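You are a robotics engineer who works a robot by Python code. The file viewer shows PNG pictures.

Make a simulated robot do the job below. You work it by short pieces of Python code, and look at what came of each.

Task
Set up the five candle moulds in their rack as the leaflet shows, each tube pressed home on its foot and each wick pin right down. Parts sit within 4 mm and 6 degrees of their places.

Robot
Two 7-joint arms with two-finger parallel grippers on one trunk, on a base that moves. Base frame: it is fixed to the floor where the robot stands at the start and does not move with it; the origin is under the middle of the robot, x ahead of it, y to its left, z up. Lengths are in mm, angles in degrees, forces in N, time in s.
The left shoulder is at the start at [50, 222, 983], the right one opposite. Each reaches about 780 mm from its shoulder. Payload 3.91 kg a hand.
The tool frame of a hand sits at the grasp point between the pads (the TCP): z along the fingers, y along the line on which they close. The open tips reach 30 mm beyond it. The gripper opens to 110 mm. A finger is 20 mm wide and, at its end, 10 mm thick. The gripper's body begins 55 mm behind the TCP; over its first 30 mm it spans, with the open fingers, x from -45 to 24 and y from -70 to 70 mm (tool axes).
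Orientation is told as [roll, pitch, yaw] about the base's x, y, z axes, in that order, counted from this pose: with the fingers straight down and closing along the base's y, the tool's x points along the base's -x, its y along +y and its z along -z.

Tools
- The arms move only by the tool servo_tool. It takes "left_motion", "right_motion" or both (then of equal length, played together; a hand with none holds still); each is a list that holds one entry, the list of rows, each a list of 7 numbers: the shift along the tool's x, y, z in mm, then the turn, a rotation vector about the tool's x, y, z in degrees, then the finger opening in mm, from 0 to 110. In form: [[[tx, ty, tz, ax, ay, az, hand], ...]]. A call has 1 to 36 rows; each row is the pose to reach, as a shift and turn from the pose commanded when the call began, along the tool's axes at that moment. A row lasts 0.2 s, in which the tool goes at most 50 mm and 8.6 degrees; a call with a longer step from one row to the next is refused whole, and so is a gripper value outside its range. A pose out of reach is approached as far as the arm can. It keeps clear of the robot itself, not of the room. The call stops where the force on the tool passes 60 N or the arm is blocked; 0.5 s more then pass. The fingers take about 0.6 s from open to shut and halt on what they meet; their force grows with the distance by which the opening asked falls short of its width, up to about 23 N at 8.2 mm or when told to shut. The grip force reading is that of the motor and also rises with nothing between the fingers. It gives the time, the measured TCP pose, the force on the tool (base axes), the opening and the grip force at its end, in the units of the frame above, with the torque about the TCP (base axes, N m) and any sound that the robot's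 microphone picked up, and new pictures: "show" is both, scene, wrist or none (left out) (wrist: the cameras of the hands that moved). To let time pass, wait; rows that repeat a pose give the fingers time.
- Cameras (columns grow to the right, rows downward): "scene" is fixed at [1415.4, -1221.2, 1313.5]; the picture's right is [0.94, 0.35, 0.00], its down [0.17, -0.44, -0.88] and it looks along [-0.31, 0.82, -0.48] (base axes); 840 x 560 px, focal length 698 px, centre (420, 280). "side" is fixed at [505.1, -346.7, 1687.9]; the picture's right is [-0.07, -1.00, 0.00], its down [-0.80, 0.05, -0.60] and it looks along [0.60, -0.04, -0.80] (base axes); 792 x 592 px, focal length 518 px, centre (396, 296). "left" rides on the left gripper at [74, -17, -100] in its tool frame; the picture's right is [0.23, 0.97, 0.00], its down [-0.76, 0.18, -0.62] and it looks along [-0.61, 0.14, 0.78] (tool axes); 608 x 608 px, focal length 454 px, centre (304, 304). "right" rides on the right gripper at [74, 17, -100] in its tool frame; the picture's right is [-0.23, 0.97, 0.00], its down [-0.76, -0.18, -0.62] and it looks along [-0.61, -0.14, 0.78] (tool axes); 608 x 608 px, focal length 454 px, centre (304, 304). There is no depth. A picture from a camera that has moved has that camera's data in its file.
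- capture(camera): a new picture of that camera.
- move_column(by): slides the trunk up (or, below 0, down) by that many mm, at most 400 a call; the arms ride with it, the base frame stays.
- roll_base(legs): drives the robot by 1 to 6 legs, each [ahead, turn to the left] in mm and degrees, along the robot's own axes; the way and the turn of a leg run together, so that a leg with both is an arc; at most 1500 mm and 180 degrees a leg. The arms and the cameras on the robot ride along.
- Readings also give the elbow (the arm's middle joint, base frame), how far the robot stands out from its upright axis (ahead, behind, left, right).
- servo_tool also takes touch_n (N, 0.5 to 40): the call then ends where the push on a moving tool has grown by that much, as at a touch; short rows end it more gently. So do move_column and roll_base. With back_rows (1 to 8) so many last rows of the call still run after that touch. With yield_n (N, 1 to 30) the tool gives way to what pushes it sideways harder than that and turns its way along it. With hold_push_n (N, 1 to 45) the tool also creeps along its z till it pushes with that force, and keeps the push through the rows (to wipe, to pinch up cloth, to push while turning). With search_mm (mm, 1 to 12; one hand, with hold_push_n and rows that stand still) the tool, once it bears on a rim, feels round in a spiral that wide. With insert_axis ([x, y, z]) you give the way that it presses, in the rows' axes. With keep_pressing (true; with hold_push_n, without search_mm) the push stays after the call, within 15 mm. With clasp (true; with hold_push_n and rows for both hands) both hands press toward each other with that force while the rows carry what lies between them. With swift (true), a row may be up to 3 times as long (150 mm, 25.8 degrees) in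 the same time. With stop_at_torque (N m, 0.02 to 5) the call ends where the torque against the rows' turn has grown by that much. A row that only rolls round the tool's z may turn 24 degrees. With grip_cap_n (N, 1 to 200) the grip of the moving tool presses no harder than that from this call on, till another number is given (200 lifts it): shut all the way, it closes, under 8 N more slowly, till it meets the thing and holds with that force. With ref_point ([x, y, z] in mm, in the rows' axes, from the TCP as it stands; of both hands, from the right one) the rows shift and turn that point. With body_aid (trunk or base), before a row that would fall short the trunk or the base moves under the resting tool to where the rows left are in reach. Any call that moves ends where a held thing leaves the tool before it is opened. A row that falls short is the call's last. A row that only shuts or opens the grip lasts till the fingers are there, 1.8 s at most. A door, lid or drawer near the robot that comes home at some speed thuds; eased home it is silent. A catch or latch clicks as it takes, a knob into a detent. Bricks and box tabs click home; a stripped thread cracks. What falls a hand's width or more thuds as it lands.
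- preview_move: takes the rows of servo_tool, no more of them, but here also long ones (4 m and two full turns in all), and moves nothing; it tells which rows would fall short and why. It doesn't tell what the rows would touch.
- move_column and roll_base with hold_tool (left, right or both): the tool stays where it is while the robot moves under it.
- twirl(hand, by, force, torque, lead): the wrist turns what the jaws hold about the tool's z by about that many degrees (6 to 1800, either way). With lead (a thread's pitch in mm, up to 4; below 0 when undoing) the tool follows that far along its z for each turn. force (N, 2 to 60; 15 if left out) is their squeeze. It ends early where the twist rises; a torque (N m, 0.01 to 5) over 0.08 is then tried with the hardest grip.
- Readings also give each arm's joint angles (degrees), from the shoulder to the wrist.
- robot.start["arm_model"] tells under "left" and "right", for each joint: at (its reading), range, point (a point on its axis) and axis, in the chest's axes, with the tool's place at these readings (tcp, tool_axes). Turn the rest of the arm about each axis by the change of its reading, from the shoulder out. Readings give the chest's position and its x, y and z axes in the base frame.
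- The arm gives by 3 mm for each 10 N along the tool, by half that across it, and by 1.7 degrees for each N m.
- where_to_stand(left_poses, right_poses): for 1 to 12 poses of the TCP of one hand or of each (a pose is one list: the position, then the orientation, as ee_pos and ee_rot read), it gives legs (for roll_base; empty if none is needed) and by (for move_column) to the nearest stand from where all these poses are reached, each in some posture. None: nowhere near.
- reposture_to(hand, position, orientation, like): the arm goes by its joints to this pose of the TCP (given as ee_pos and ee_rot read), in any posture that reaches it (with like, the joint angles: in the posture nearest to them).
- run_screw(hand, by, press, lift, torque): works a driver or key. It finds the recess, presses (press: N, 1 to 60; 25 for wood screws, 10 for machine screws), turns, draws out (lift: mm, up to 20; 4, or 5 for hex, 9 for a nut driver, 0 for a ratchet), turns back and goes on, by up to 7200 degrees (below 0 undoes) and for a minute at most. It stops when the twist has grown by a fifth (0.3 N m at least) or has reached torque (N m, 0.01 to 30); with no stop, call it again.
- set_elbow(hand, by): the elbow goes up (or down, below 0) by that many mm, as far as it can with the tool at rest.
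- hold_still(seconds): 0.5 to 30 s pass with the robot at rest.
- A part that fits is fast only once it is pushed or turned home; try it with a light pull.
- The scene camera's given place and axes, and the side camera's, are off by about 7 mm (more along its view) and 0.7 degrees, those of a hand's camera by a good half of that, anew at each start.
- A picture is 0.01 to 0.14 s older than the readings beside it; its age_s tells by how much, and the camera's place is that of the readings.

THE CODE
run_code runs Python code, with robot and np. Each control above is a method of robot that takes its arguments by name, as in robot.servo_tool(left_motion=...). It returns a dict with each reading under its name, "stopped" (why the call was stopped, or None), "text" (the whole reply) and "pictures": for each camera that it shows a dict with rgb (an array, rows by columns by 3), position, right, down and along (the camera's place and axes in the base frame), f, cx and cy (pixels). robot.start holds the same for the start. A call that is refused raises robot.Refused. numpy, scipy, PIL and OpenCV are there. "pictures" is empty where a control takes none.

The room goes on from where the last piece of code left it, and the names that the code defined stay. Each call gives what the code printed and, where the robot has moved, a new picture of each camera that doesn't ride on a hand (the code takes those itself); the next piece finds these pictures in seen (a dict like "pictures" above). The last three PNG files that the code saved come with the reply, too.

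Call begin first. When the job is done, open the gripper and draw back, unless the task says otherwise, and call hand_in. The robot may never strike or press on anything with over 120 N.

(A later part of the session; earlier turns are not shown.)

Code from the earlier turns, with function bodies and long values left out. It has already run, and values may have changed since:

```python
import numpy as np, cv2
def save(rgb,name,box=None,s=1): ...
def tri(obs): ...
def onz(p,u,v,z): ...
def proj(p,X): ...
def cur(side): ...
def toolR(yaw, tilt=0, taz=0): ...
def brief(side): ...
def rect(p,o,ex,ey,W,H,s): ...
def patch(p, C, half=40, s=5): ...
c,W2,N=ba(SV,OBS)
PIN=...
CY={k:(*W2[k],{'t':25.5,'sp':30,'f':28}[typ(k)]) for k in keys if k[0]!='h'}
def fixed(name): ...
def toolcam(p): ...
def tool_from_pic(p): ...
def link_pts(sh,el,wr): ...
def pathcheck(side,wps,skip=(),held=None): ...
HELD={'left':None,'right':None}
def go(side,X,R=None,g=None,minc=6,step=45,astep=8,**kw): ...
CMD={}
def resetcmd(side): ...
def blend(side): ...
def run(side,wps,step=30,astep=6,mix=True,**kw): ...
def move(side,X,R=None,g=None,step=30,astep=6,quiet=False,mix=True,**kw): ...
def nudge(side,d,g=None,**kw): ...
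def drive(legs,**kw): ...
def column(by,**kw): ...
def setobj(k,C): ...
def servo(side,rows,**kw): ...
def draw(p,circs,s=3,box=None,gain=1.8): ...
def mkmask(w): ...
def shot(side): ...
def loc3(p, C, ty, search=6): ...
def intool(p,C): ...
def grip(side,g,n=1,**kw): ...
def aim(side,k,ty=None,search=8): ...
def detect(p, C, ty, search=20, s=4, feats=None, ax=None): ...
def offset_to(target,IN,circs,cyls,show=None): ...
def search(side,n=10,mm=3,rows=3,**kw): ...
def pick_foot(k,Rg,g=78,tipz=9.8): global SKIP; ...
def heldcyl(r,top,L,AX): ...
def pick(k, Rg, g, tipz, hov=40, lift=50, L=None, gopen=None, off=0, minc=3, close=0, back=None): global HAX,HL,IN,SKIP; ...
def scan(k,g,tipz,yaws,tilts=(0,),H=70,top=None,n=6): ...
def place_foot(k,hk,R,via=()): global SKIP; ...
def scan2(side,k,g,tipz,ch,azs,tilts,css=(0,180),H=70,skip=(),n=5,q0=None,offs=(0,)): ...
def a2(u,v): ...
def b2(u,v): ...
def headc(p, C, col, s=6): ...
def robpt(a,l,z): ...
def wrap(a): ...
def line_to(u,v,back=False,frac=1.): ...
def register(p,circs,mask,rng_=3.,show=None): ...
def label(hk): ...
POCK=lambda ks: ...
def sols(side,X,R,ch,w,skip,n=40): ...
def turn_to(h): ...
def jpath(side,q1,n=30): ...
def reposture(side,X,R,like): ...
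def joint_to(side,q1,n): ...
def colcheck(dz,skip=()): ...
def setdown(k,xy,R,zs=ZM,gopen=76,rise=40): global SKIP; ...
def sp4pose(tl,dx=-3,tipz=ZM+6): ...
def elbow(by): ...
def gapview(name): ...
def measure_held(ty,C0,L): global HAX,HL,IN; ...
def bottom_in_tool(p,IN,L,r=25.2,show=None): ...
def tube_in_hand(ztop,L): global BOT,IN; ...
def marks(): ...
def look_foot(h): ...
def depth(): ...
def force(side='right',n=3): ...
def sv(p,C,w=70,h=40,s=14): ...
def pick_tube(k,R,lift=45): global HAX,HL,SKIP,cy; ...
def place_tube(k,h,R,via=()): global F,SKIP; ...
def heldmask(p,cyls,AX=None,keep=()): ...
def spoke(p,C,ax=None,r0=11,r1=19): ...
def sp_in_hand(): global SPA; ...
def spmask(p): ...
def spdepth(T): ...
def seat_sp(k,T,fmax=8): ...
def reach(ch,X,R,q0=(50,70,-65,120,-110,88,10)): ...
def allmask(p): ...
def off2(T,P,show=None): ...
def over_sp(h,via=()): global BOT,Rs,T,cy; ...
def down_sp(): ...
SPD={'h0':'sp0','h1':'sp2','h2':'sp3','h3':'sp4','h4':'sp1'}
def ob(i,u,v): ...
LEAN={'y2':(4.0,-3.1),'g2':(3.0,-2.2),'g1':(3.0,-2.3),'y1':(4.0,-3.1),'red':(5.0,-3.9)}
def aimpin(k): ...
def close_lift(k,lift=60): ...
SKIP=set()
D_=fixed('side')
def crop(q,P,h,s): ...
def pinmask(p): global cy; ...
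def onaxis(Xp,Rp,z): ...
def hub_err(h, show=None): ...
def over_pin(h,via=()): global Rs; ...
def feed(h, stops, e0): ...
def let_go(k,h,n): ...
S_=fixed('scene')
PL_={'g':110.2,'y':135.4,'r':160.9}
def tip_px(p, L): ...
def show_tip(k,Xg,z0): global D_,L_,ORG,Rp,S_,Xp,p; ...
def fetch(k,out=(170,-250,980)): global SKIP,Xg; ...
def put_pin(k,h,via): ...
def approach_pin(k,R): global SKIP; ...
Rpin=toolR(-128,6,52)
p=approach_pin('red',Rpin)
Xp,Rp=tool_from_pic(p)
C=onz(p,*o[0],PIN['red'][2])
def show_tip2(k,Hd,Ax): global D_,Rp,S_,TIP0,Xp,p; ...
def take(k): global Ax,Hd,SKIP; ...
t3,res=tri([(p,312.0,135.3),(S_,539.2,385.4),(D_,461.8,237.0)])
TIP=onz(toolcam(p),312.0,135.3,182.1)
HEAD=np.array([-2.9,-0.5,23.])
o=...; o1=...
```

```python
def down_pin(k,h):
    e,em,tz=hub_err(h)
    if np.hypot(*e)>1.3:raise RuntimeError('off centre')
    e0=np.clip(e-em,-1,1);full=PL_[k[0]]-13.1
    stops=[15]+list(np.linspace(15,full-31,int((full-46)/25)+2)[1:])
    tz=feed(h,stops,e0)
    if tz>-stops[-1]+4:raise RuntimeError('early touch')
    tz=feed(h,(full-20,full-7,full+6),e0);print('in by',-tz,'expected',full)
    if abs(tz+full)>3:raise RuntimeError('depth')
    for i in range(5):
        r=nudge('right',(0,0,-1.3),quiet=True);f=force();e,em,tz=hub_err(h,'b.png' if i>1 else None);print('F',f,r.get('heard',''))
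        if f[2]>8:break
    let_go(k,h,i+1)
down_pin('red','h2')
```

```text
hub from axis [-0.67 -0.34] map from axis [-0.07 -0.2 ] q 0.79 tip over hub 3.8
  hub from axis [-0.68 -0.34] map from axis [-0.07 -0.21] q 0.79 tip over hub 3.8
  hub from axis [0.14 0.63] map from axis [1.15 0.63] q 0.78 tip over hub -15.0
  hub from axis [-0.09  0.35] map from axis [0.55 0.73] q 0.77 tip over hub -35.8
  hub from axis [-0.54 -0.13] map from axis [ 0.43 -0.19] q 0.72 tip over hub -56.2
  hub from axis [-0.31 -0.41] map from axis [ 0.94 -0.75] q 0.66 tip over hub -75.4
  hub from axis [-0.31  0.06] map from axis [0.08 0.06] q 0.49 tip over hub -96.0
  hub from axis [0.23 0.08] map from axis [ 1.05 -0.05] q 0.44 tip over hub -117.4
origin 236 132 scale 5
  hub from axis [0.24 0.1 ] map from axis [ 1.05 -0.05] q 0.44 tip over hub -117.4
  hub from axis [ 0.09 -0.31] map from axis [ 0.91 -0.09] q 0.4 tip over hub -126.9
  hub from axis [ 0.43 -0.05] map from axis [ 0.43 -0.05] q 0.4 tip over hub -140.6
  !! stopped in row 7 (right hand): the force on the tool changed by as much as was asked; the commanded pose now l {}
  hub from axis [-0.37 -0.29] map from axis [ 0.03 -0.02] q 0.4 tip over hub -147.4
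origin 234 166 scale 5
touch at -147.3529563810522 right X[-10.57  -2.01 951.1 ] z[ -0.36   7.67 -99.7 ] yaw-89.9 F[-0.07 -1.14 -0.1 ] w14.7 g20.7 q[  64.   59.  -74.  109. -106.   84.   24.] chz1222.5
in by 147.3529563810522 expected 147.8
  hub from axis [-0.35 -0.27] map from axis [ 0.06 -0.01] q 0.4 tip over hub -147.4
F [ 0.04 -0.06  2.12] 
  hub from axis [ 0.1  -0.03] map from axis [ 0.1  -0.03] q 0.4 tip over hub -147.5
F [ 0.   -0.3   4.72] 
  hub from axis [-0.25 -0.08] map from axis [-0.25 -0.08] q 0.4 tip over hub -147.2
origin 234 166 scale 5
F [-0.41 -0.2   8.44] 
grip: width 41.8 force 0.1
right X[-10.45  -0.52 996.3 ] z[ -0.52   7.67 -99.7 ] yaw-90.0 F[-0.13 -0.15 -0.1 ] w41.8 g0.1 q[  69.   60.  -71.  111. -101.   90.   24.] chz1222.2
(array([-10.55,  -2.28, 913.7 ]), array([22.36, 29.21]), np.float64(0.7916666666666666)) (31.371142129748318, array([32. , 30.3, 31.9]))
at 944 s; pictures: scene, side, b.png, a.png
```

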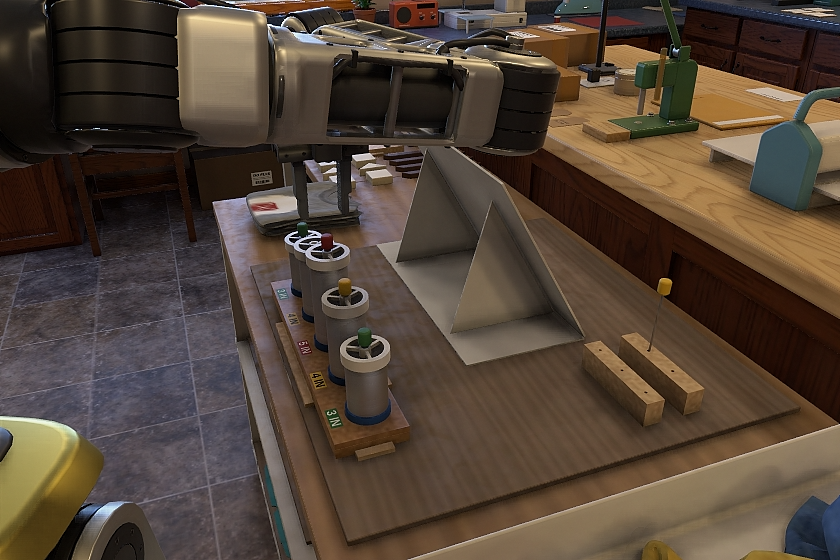

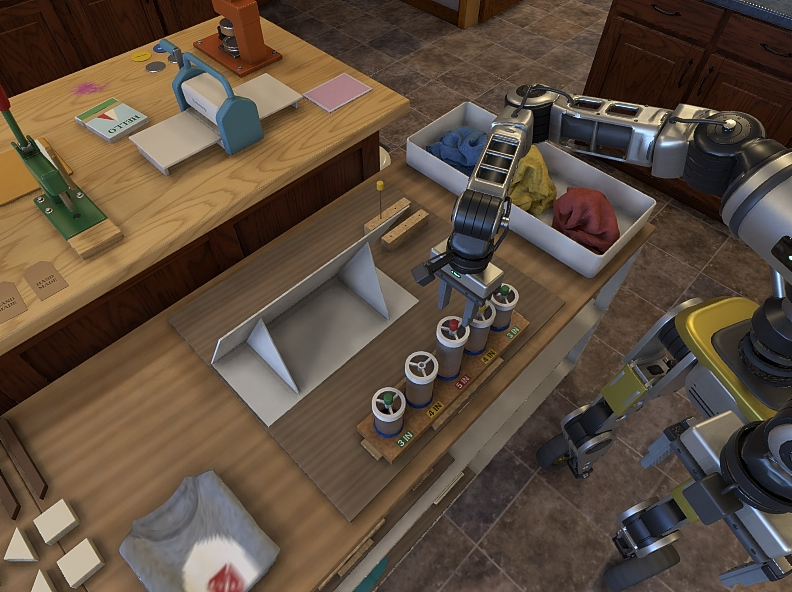

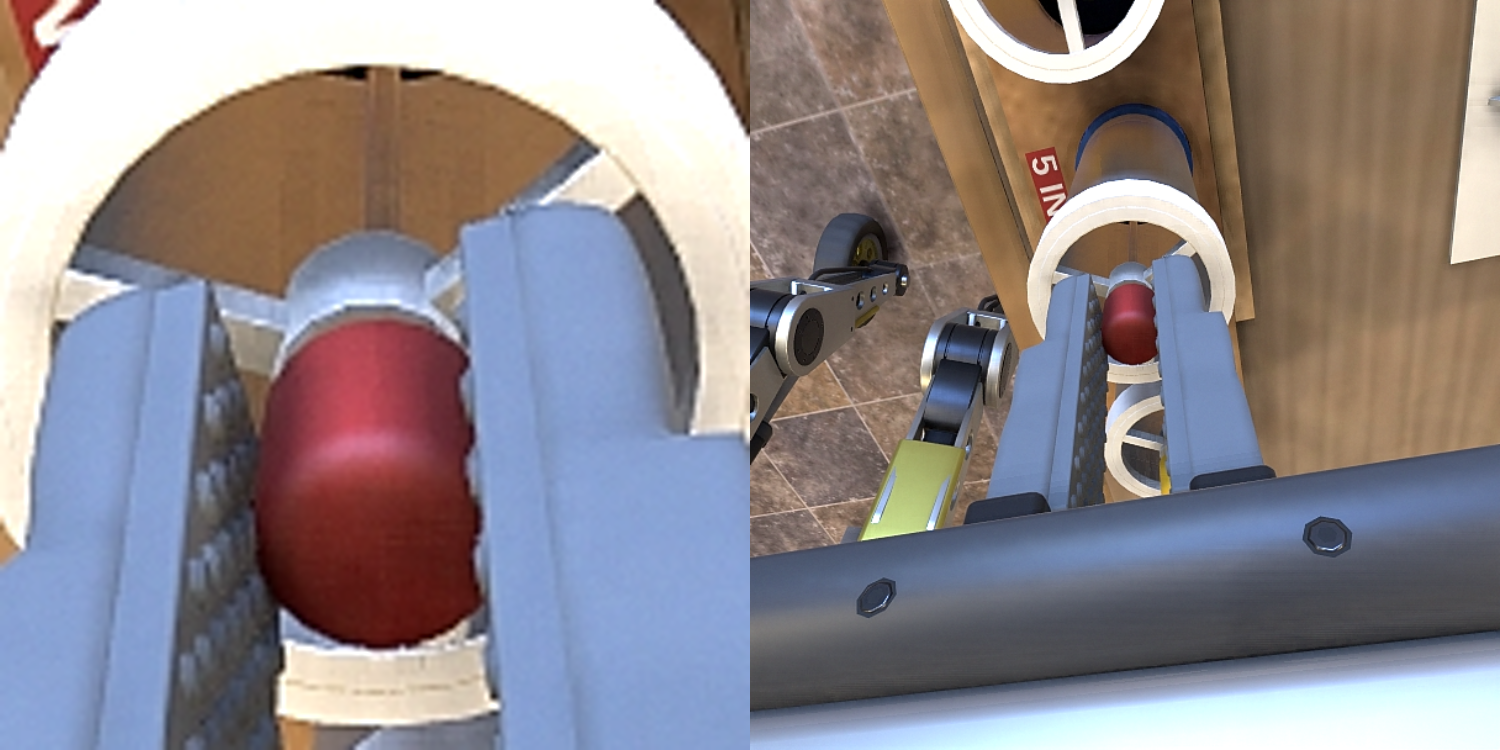

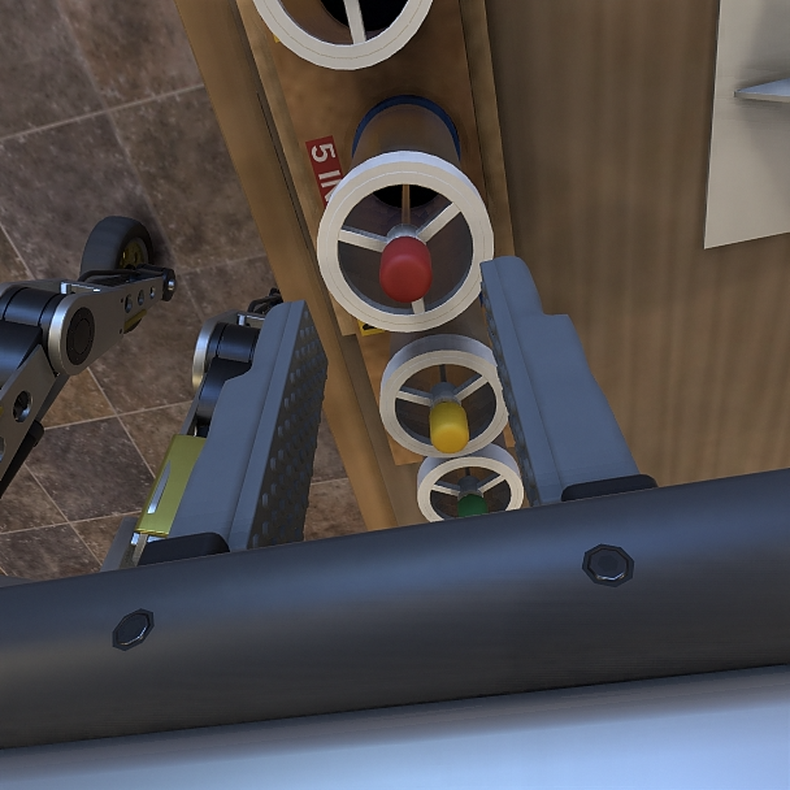

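```python
go('right',np.array([0,-10,1030.]),toolR(-90))
Rpin=toolR(-128,10,52)
go('right',np.array([200,-230,1020.]),toolR(-120,5,60),g=42)
go('right',np.array([340,-215,1000.]),Rpin,g=42)
p=approach_pin('y1',Rpin)
take('y1')
go('right',np.array([330,-240,990.]),Rpin)
go('right',np.array([170,-260,985.]),toolR(-100,10,80));show_tip2('y1',Hd,Ax)
```

```text
right X[   1.09   -9.5  1030.  ] z[  -0.52    0.35 -100.  ] yaw-90.0 F[ 0.02 -0.28 -0.1 ] w41.8 g0.0 q[ 73.  60. -69. 108. -96.  98.  23.] chz1222.2
right X[ 197.38 -231.87 1020.9 ] z[  4.51   7.46 -99.62] yaw-120.0 F[ 0.61  0.39 -0.2 ] w41.8 g0.0 q[ 64. 105. -72. 103. -86.  76.   4.] chz1219.7
right X[ 340.08 -213.97 1001.2 ] z[ 10.25  14.02 -98.48] yaw-127.9 F[-0.4   0.75  0.3 ] w41.8 g0.1 q[ 64.  86. -68.  60. -87.  76. -12.] chz1219.7
right X[ 373.44 -201.38  966.9 ] z[ 10.8   13.82 -98.45] yaw-128.0 F[-0.29  0.12 -0.2 ] w41.8 g0.1 q[ 66.  74. -70.  39. -88.  74. -22.] chz1223.3
   y1 off map [-1.03 -2.07] area 249
right X[ 373.53 -203.86  930.9 ] z[ 10.93  13.71 -98.45] yaw-128.0 F[-0.87 -0.83 -0.3 ] w41.8 g0.1 q[ 61.  71. -70.  36. -85.  69. -25.] chz1223.3
   y1 off map [-1.15 -2.43] area 254
right X[ 374.54 -201.95  907.3 ] z[ 10.93  13.71 -98.45] yaw-128.0 F[-0.92  0.01 -0.7 ] w41.8 g0.2 q[ 59.  68. -70.  31. -84.  67. -27.] chz1223.2
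   y1 off map [-0.72 -1.05] area 267
  left over [-0.67 -0.07]
   y1 off map [-1.1  -1.57] area 263
  left over [ 0.17 -0.43]
grip: width 14.2 force 21.1
F [-0.16  0.15  0.17]
right X[ 372.69 -201.79  944.6 ] z[ 10.93  13.71 -98.45] yaw-128.0 F[-0.19  0.84  1.5 ] w14.2 g21.7 q[ 63.  72. -70.  38. -86.  71. -23.] chz1223.2
right X[ 371.87 -201.2   977.9 ] z[ 10.93  13.71 -98.45] yaw-128.0 F[ 0.31 -0.41  0.5 ] w14.2 g21.0 q[ 67.  75. -69.  41. -90.  75. -22.] chz1223.2
[ 0.  -0.5 23.2] [-0.18 -0.    0.98]
right X[ 328.95 -237.48  989.9 ] z[ 10.83  13.58 -98.48] yaw-128.0 F[-0.72  0.24 -0.3 ] w14.2 g21.0 q[ 60.  91. -70.  66. -83.  71. -12.] chz1223.2
right X[ 169.69 -260.26  984.5 ] z[  3.42  16.85 -98.51] yaw-100.3 F[ 0.36 -0.05  0.  ] w14.2 g20.8 q[ 60. 114. -81. 111. -82.  59. -18.] chz1218.3
origin 289 139 scale 10
   expected [314.23 164.86]
origin 512 358 scale 10
   expected [537.07 383.16]
origin 437 212 scale 10
   expected [462.54 237.53]
tip0 [-23.52  -0.73 155.22] head [ 0.41 -0.95 23.2 ]
at 960 s; pictures: scene, side, a.png, b.png
```

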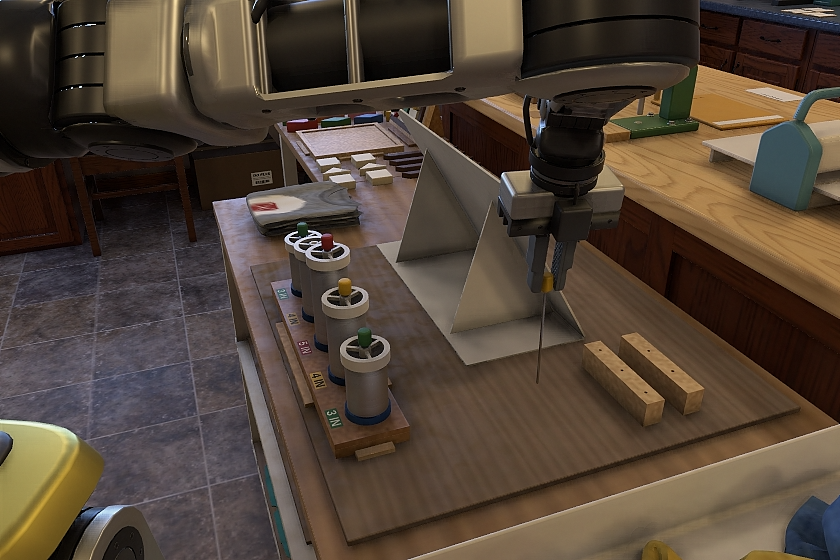

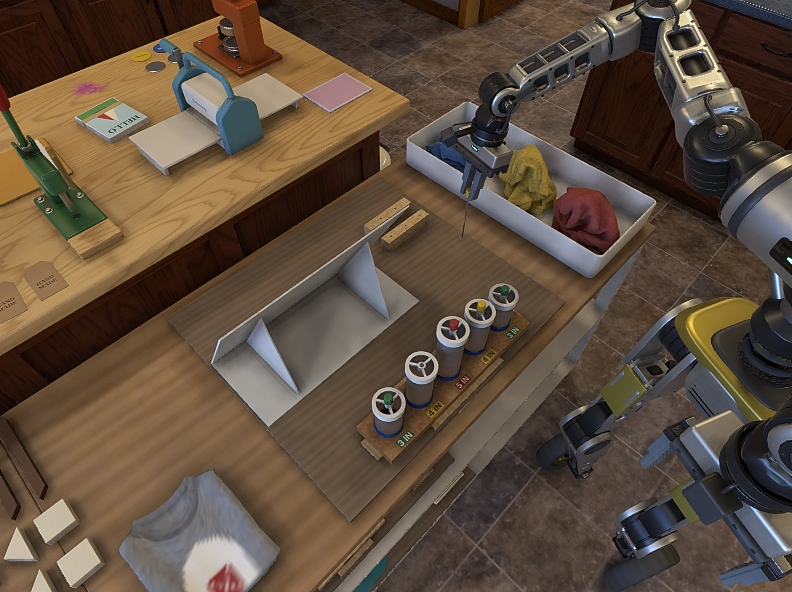

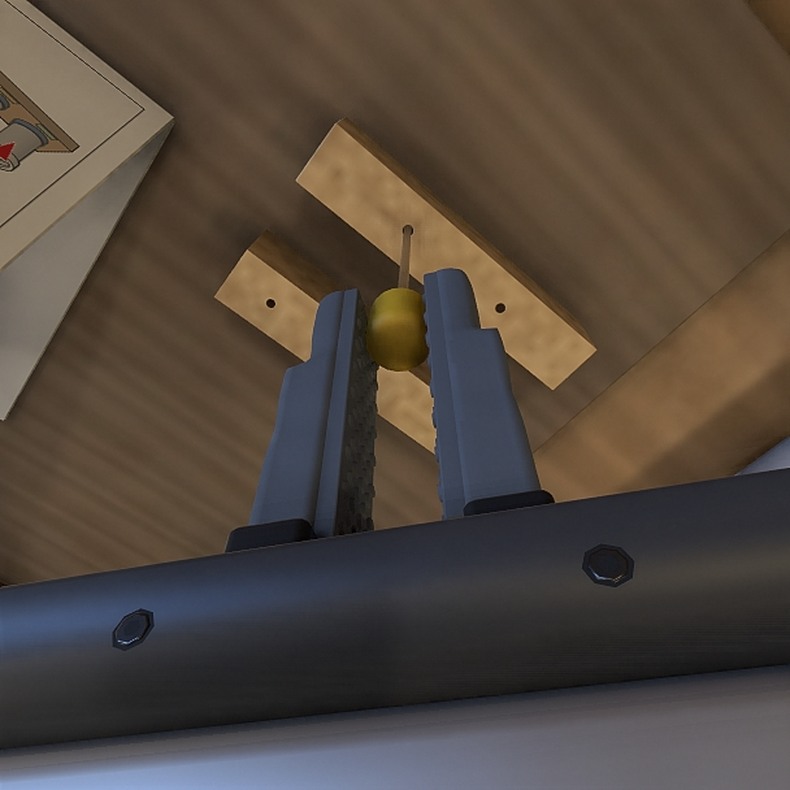

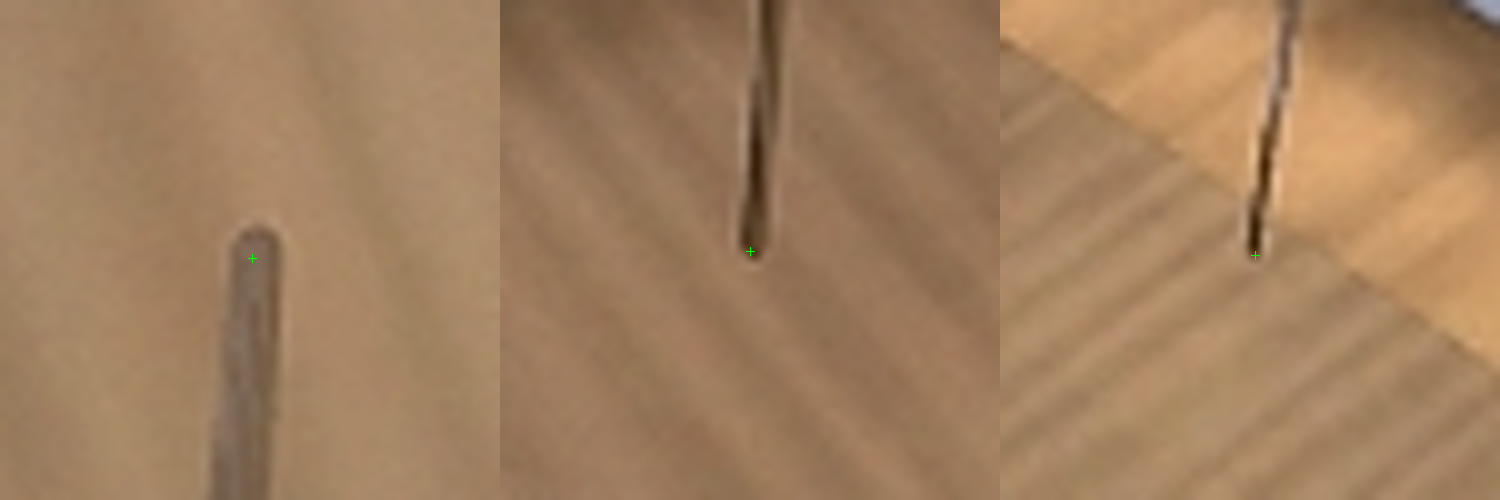

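```python
TIP=onz(toolcam(p),314.7,164.3,155.2);HEAD=np.array([0.3,-0.5,23.2]);print(TIP,np.linalg.norm(TIP-HEAD))
go('right',np.array([120,-200,1090.]),toolR(-90,10,90))
print(over_pin('h1',via=[(70,-60,1110),(55,78,1100)]),brief('right'))
print(pathcheck('right',[(CMD['right'][0]-[0,0,128],CMD['right'][1],42)],('sp2','t0','f1'),None))
```

```text
[-23.24  -0.4  155.2 ] 134.0825917467597
right X[ 118.58 -197.86 1091.9 ] z[  0.7   17.36 -98.48] yaw-90.0 F[ 0.06  0.22 -1.4 ] w14.2 g21.5 q[ 62. 110. -57. 118. -77.  82. -13.] chz1218.3
right X[  69.97  -59.15 1109.9 ] z[  0.73  17.36 -98.48] yaw-90.1 F[-0.31 -0.66 -0.2 ] w14.2 g21.1 q[ 68.  75. -50. 111. -91.  99.  10.] chz1224.1
right X[  55.73   78.18 1100.2 ] z[ -0.14  17.71 -98.42] yaw-90.1 F[ 0.4   0.45 -0.2 ] w14.2 g21.4 q[  75.   48.  -56.   86. -104.  102.    9.] chz1224.1
right X[  -9.98   71.85 1071.5 ] z[ -0.14  17.54 -98.45] yaw-90.1 F[-0.49 -0.1   0.5 ] w14.2 g21.1 q[  72.   47.  -59.   98. -104.  100.   21.] chz1223.5
right X[  -9.45   73.66 1059.1 ] z[ -0.14  17.71 -98.42] yaw-90.1 F[-0.17  0.41 -0.5 ] w14.2 g21.1 q[  71.   47.  -59.   98. -105.   98.   21.] chz1223.5
  hub from axis [-1.7   2.06] map from axis [-0.58  1.83] q 0.82 tip over hub 9.8
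  hub from axis [-0.43  0.14] map from axis [0.68 0.34] q 0.79 tip over hub 7.8
  hub from axis [ 0.62 -0.32] map from axis [ 1.69 -0.33] q 0.77 tip over hub 1.1
origin 240 88 scale 5
(array([ 0.62, -0.32]), array([ 1.69, -0.33]), np.float64(1.0980857840946783)) right X[ -11.71   75.78 1049.9 ] z[ -0.14  17.71 -98.42] yaw-90.1 F[ 0.95  0.63 -1.1 ] w14.2 g21.2 q[  70.   47.  -60.   98. -106.   97.   21.] chz1223.4
((np.float64(35.4), 'red', array([-12.23,  76.33, 921.87])), np.float64(0.001232578367871498))
at 967 s; pictures: scene, side, a.png
```

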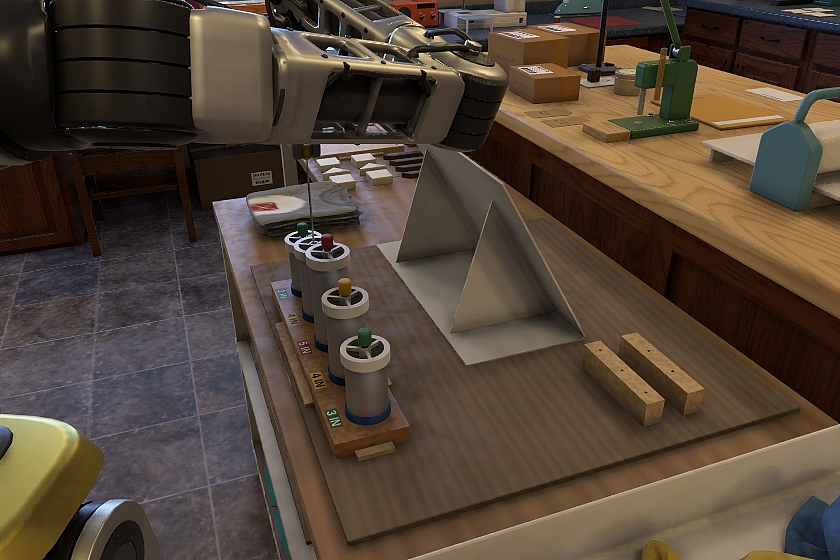

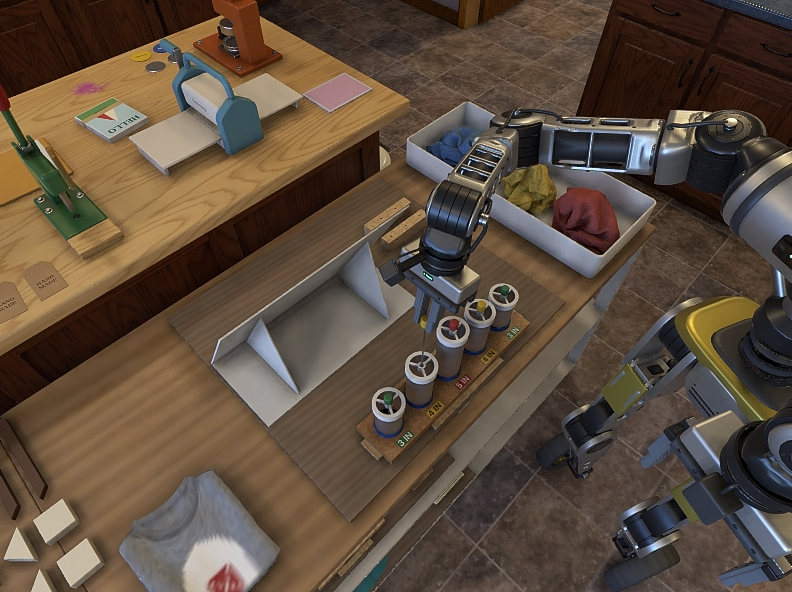

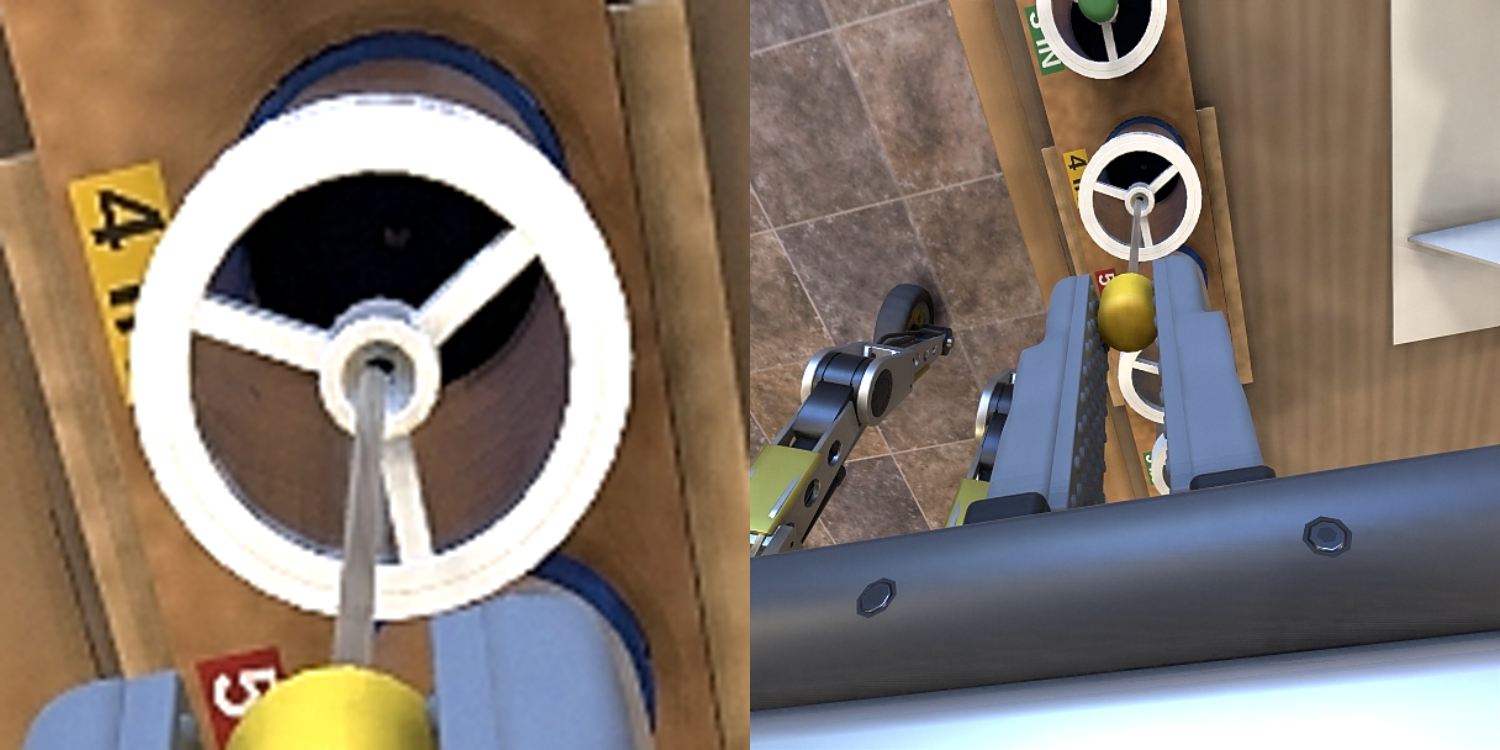

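```python
down_pin('y1','h1')
```

```text
hub from axis [ 0.62 -0.32] map from axis [ 1.69 -0.33] q 0.77 tip over hub 1.1
  hub from axis [ 0.62 -0.32] map from axis [ 1.69 -0.32] q 0.76 tip over hub 1.1
  hub from axis [0.43 0.03] map from axis [ 1.4  -0.79] q 0.72 tip over hub -15.4
  hub from axis [ 0.4  -0.04] map from axis [ 0.83 -0.73] q 0.62 tip over hub -33.6
  hub from axis [-0.04  0.77] map from axis [0.88 0.09] q 0.56 tip over hub -53.6
  hub from axis [-0.28 -0.09] map from axis [0.55 0.1 ] q 0.47 tip over hub -71.5
  hub from axis [-0.28  0.49] map from axis [0.77 0.8 ] q 0.46 tip over hub -91.0
origin 235 134 scale 5
  hub from axis [-0.28  0.48] map from axis [0.77 0.8 ] q 0.46 tip over hub -91.0
  hub from axis [0.39 0.08] map from axis [1.01 0.34] q 0.42 tip over hub -103.9
  hub from axis [-0.   -0.26] map from axis [ 0.41 -0.44] q 0.44 tip over hub -114.2
  !! stopped in row 8 (right hand): the force on the tool changed by as much as was asked; the commanded pose now l {}
  hub from axis [0.17 0.54] map from axis [0.83 0.05] q 0.44 tip over hub -124.0
origin 233 162 scale 5
touch at -123.95986128471077 right X[-10.56  75.43 925.  ] z[ -0.14  17.71 -98.42] yaw-90.1 F[0.68 0.47 0.7 ] w14.2 g20.5 q[  57.   46.  -65.   94. -115.   82.   19.] chz1223.4
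in by 123.95986128471077 expected 122.30000000000001
  hub from axis [ 0.56 -0.16] map from axis [ 1.25 -0.14] q 0.45 tip over hub -122.5
F [ 0.88 -0.03  2.42] 
  hub from axis [ 0.61 -0.18] map from axis [ 1.31 -0.26] q 0.45 tip over hub -122.6
F [ 0.52 -0.59  6.12] 
  hub from axis [ 0.49 -0.56] map from axis [ 1.04 -0.79] q 0.45 tip over hub -121.8
origin 235 162 scale 5
F [ 0.66 -0.73  7.64] 
  hub from axis [0.39 0.05] map from axis [ 1.44 -0.69] q 0.45 tip over hub -124.1
origin 234 163 scale 5
F [ 0.37 -0.9   9.32] 
grip: width 41.9 force 0.1
right X[-11.13  75.53 970.7 ] z[ -0.08  17.54 -98.45] yaw-90.3 F[ 0.33  0.38 -1.1 ] w41.9 g0.2 q[  61.   47.  -63.   97. -112.   88.   20.] chz1224.2
(array([-11.91,  79.26, 888.3 ]), array([22.53, 29.4 ]), np.float64(0.7847222222222222)) (29.27443308521103, array([29.8, 28.3, 29.7]))
at 990 s; pictures: scene, side, b.png, a.png
```

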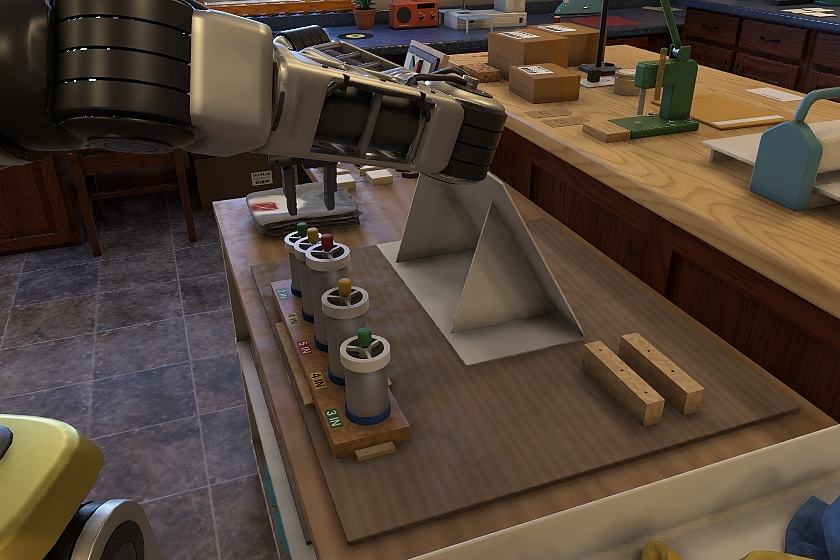

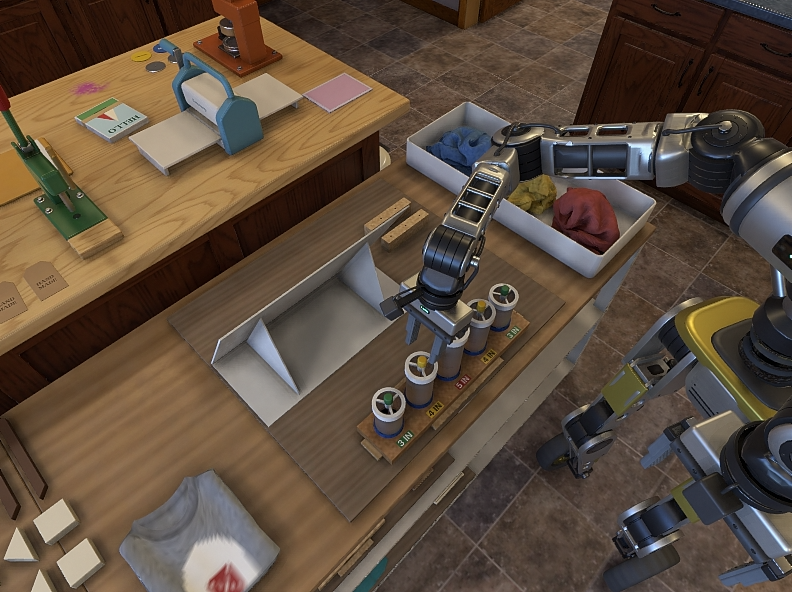

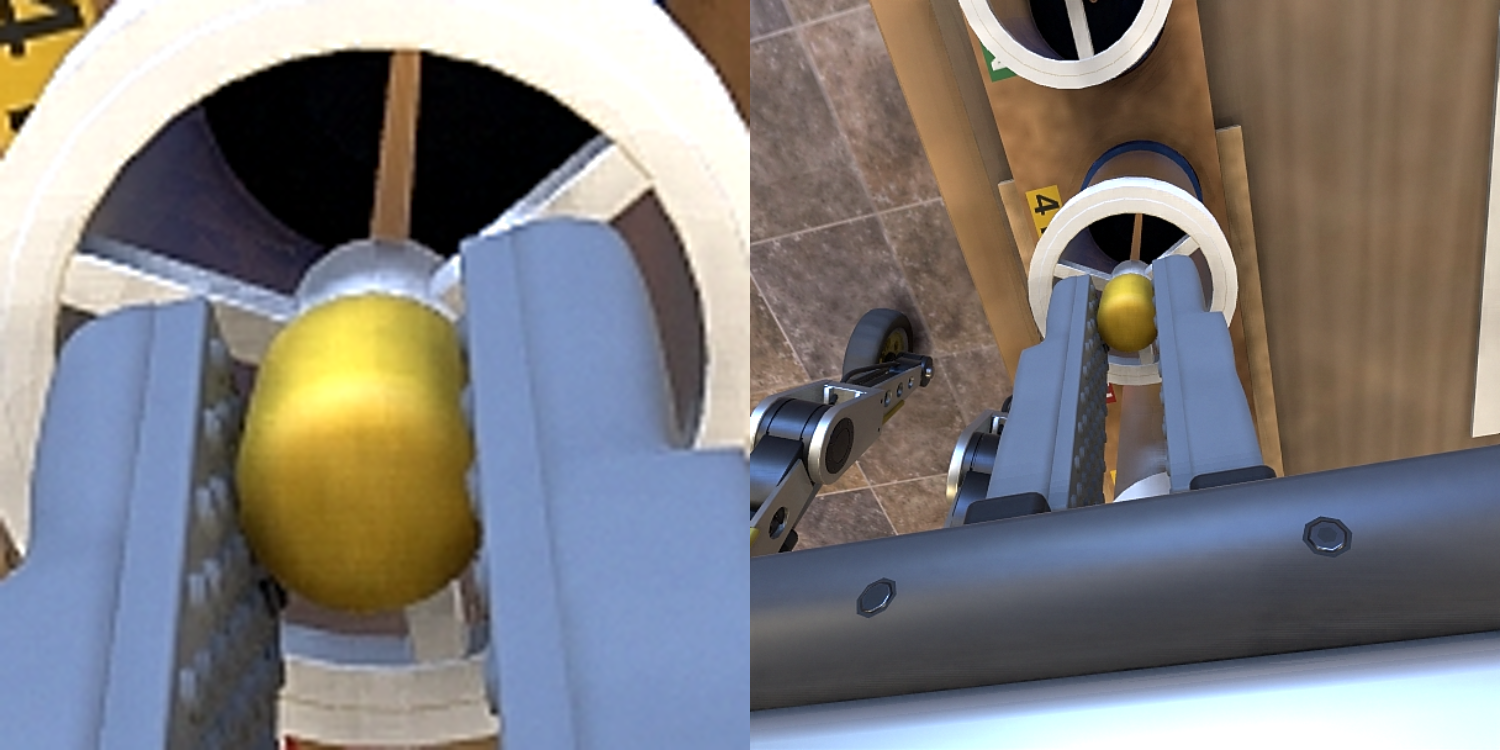

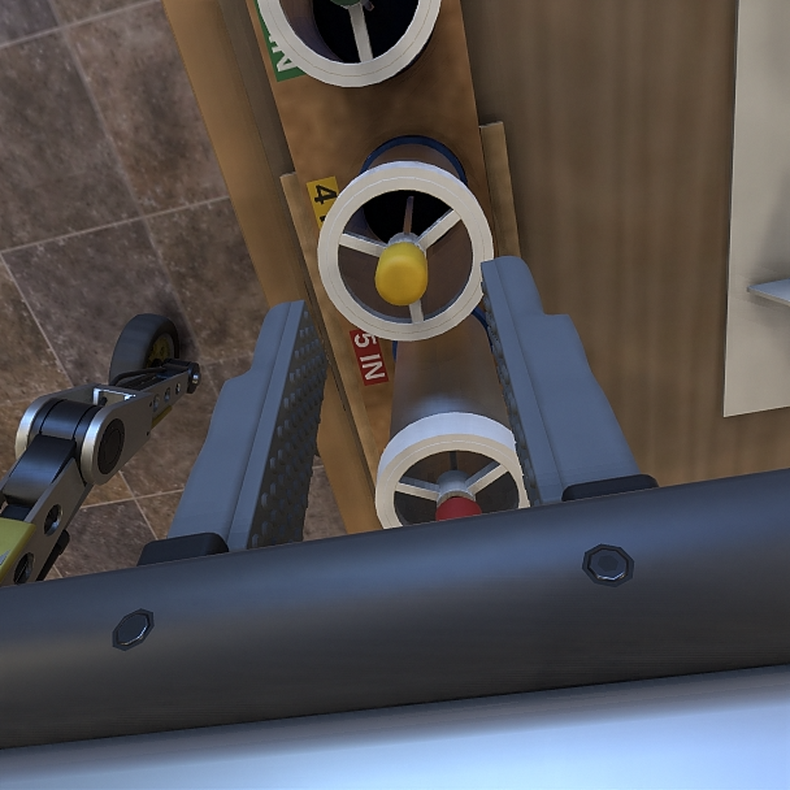

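```python
go('right',np.array([0,70,1040.]),toolR(-90))
go('right',np.array([90,-190,1020.]),toolR(-130),g=100,minc=20)
Rv=toolR(-215,35,145)
go('right',np.array([110,-190,980.]),toolR(-215,15,145),minc=20)
go('right',np.array([100,-165,885.]),Rv,minc=20,step=25)
p1=shot('right');print(p1['position']);save(np.clip(np.asarray(p1['rgb'])*1.3,0,255).astype(np.uint8),'a.png',s=2)
```

```text
right X[  -0.82   68.18 1041.8 ] z[   0.    0. -100.] yaw-89.7 F[-0.43  0.11  1.2 ] w41.9 g0.1 q[  73.   44.  -64.   90. -103.  104.   18.] chz1224.2
right X[  88.02 -191.85 1019.6 ] z[   0.49    0.04 -100.  ] yaw-130.1 F[ 0.05  0.36 -0.8 ] w100.2 g0.0 q[ 54. 102. -61. 123. -88.  80.  38.] chz1224.2
right X[ 109.66 -187.73  979.9 ] z[-20.94  14.34 -96.73] yaw144.8 F[-0.34 -0.23  0.6 ] w100.2 g0.3 q[ 46. 102. -65. 110. -72.  67. 104.] chz1218.5
right X[  98.17 -162.8   885.2 ] z[-46.62  32.67 -82.21] yaw144.8 F[-0.08  0.07 -0.3 ] w100.2 g0.0 q[ 41.  90. -76.  92. -48.  55.  77.] chz1218.5
[ 187.1  -244.15  924.77]
at 998 s; pictures: scene, side, a.png
```

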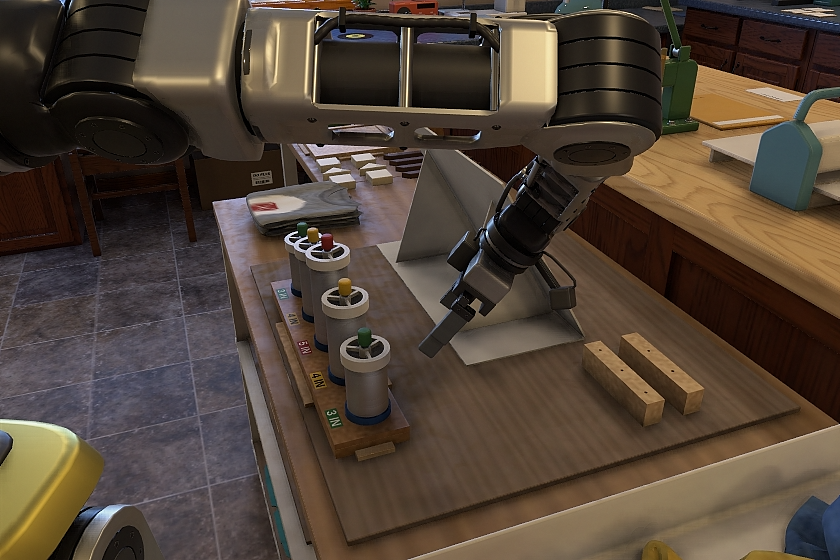

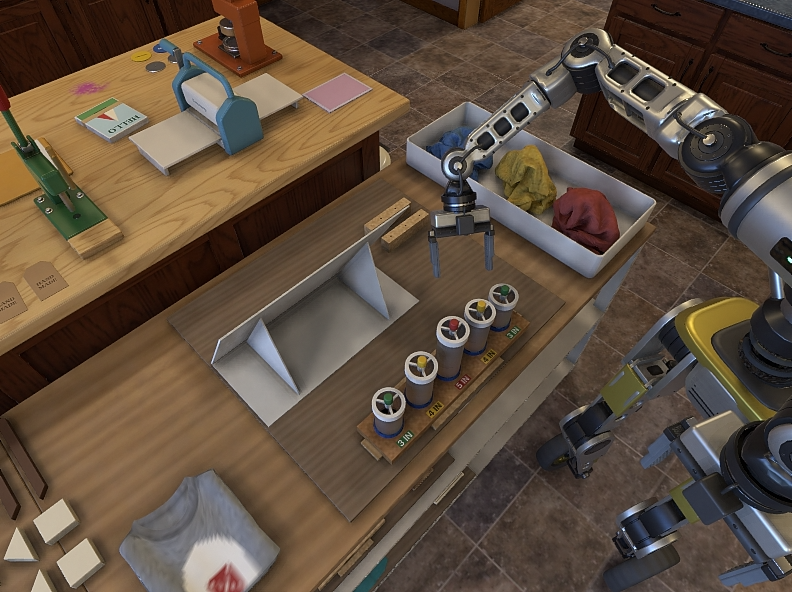

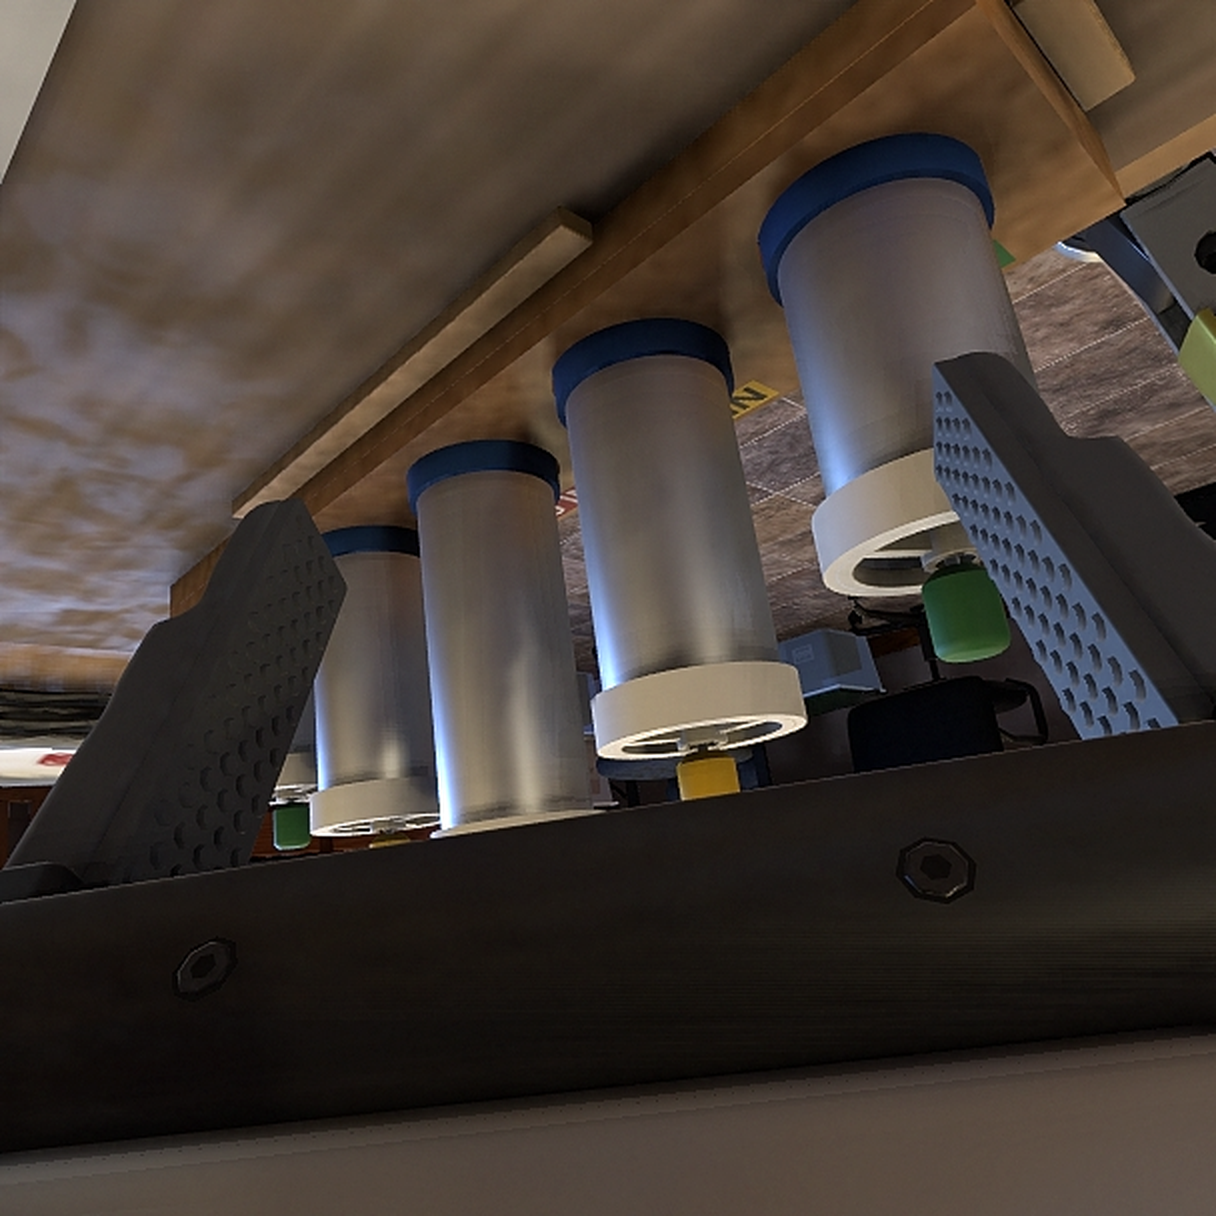

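```python
go('right',np.array([88,-135,900.]),toolR(-215,40,145),minc=20,step=20,g=110)
p2=shot('right');print(p2['position'])
def sideview(p,h,z0=-25,z1=35,w=36,s=8):
    S=W2[SPD[h]];d=S-p['position'];d[2]=0;d/=np.linalg.norm(d);r=np.array([d[1],-d[0],0])
    o=np.clip(rect(p,S+[0,0,z1]-w*r,r,(0,0,-1),2*w,z1-z0,s)*1.5,0,255).astype(np.uint8).copy()
    for z in range(z0,z1,5):cv2.line(o,(0,int((z1-z)*s)),(12 if z else 30,int((z1-z)*s)),(0,255,0),1)
    print(h,'elevation',np.degrees(np.arctan2(p['position'][2]-S[2],np.linalg.norm((S-p['position'])[:2]))))
    return o
save(np.vstack([np.hstack([sideview(p2,h) for h in('h4','h3','h2')]),np.hstack([sideview(p2,h) for h in('h1','h0')]+[sideview(p1,'h4')])]),'b.png')
save(np.clip(np.asarray(p2['rgb'])[::-1,::-1]*1.3,0,255).astype(np.uint8),'a.png',s=1.6)
```

```text
right X[  88.22 -133.1   899.9 ] z[-52.94  36.92 -76.38] yaw144.8 F[0.35 0.09 0.  ] w110.1 g0.0 q[ 42.  87. -74.  90. -44.  57.  78.] chz1218.5
[ 179.07 -216.3   927.02]
h4 elevation 18.12706595219973
h3 elevation 9.53660646441299
h2 elevation 2.6749852185080356
h1 elevation 6.303618153121096
h0 elevation 8.644659534821526
h4 elevation 16.264459140273352
at 999 s; pictures: scene, side, b.png, a.png
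```

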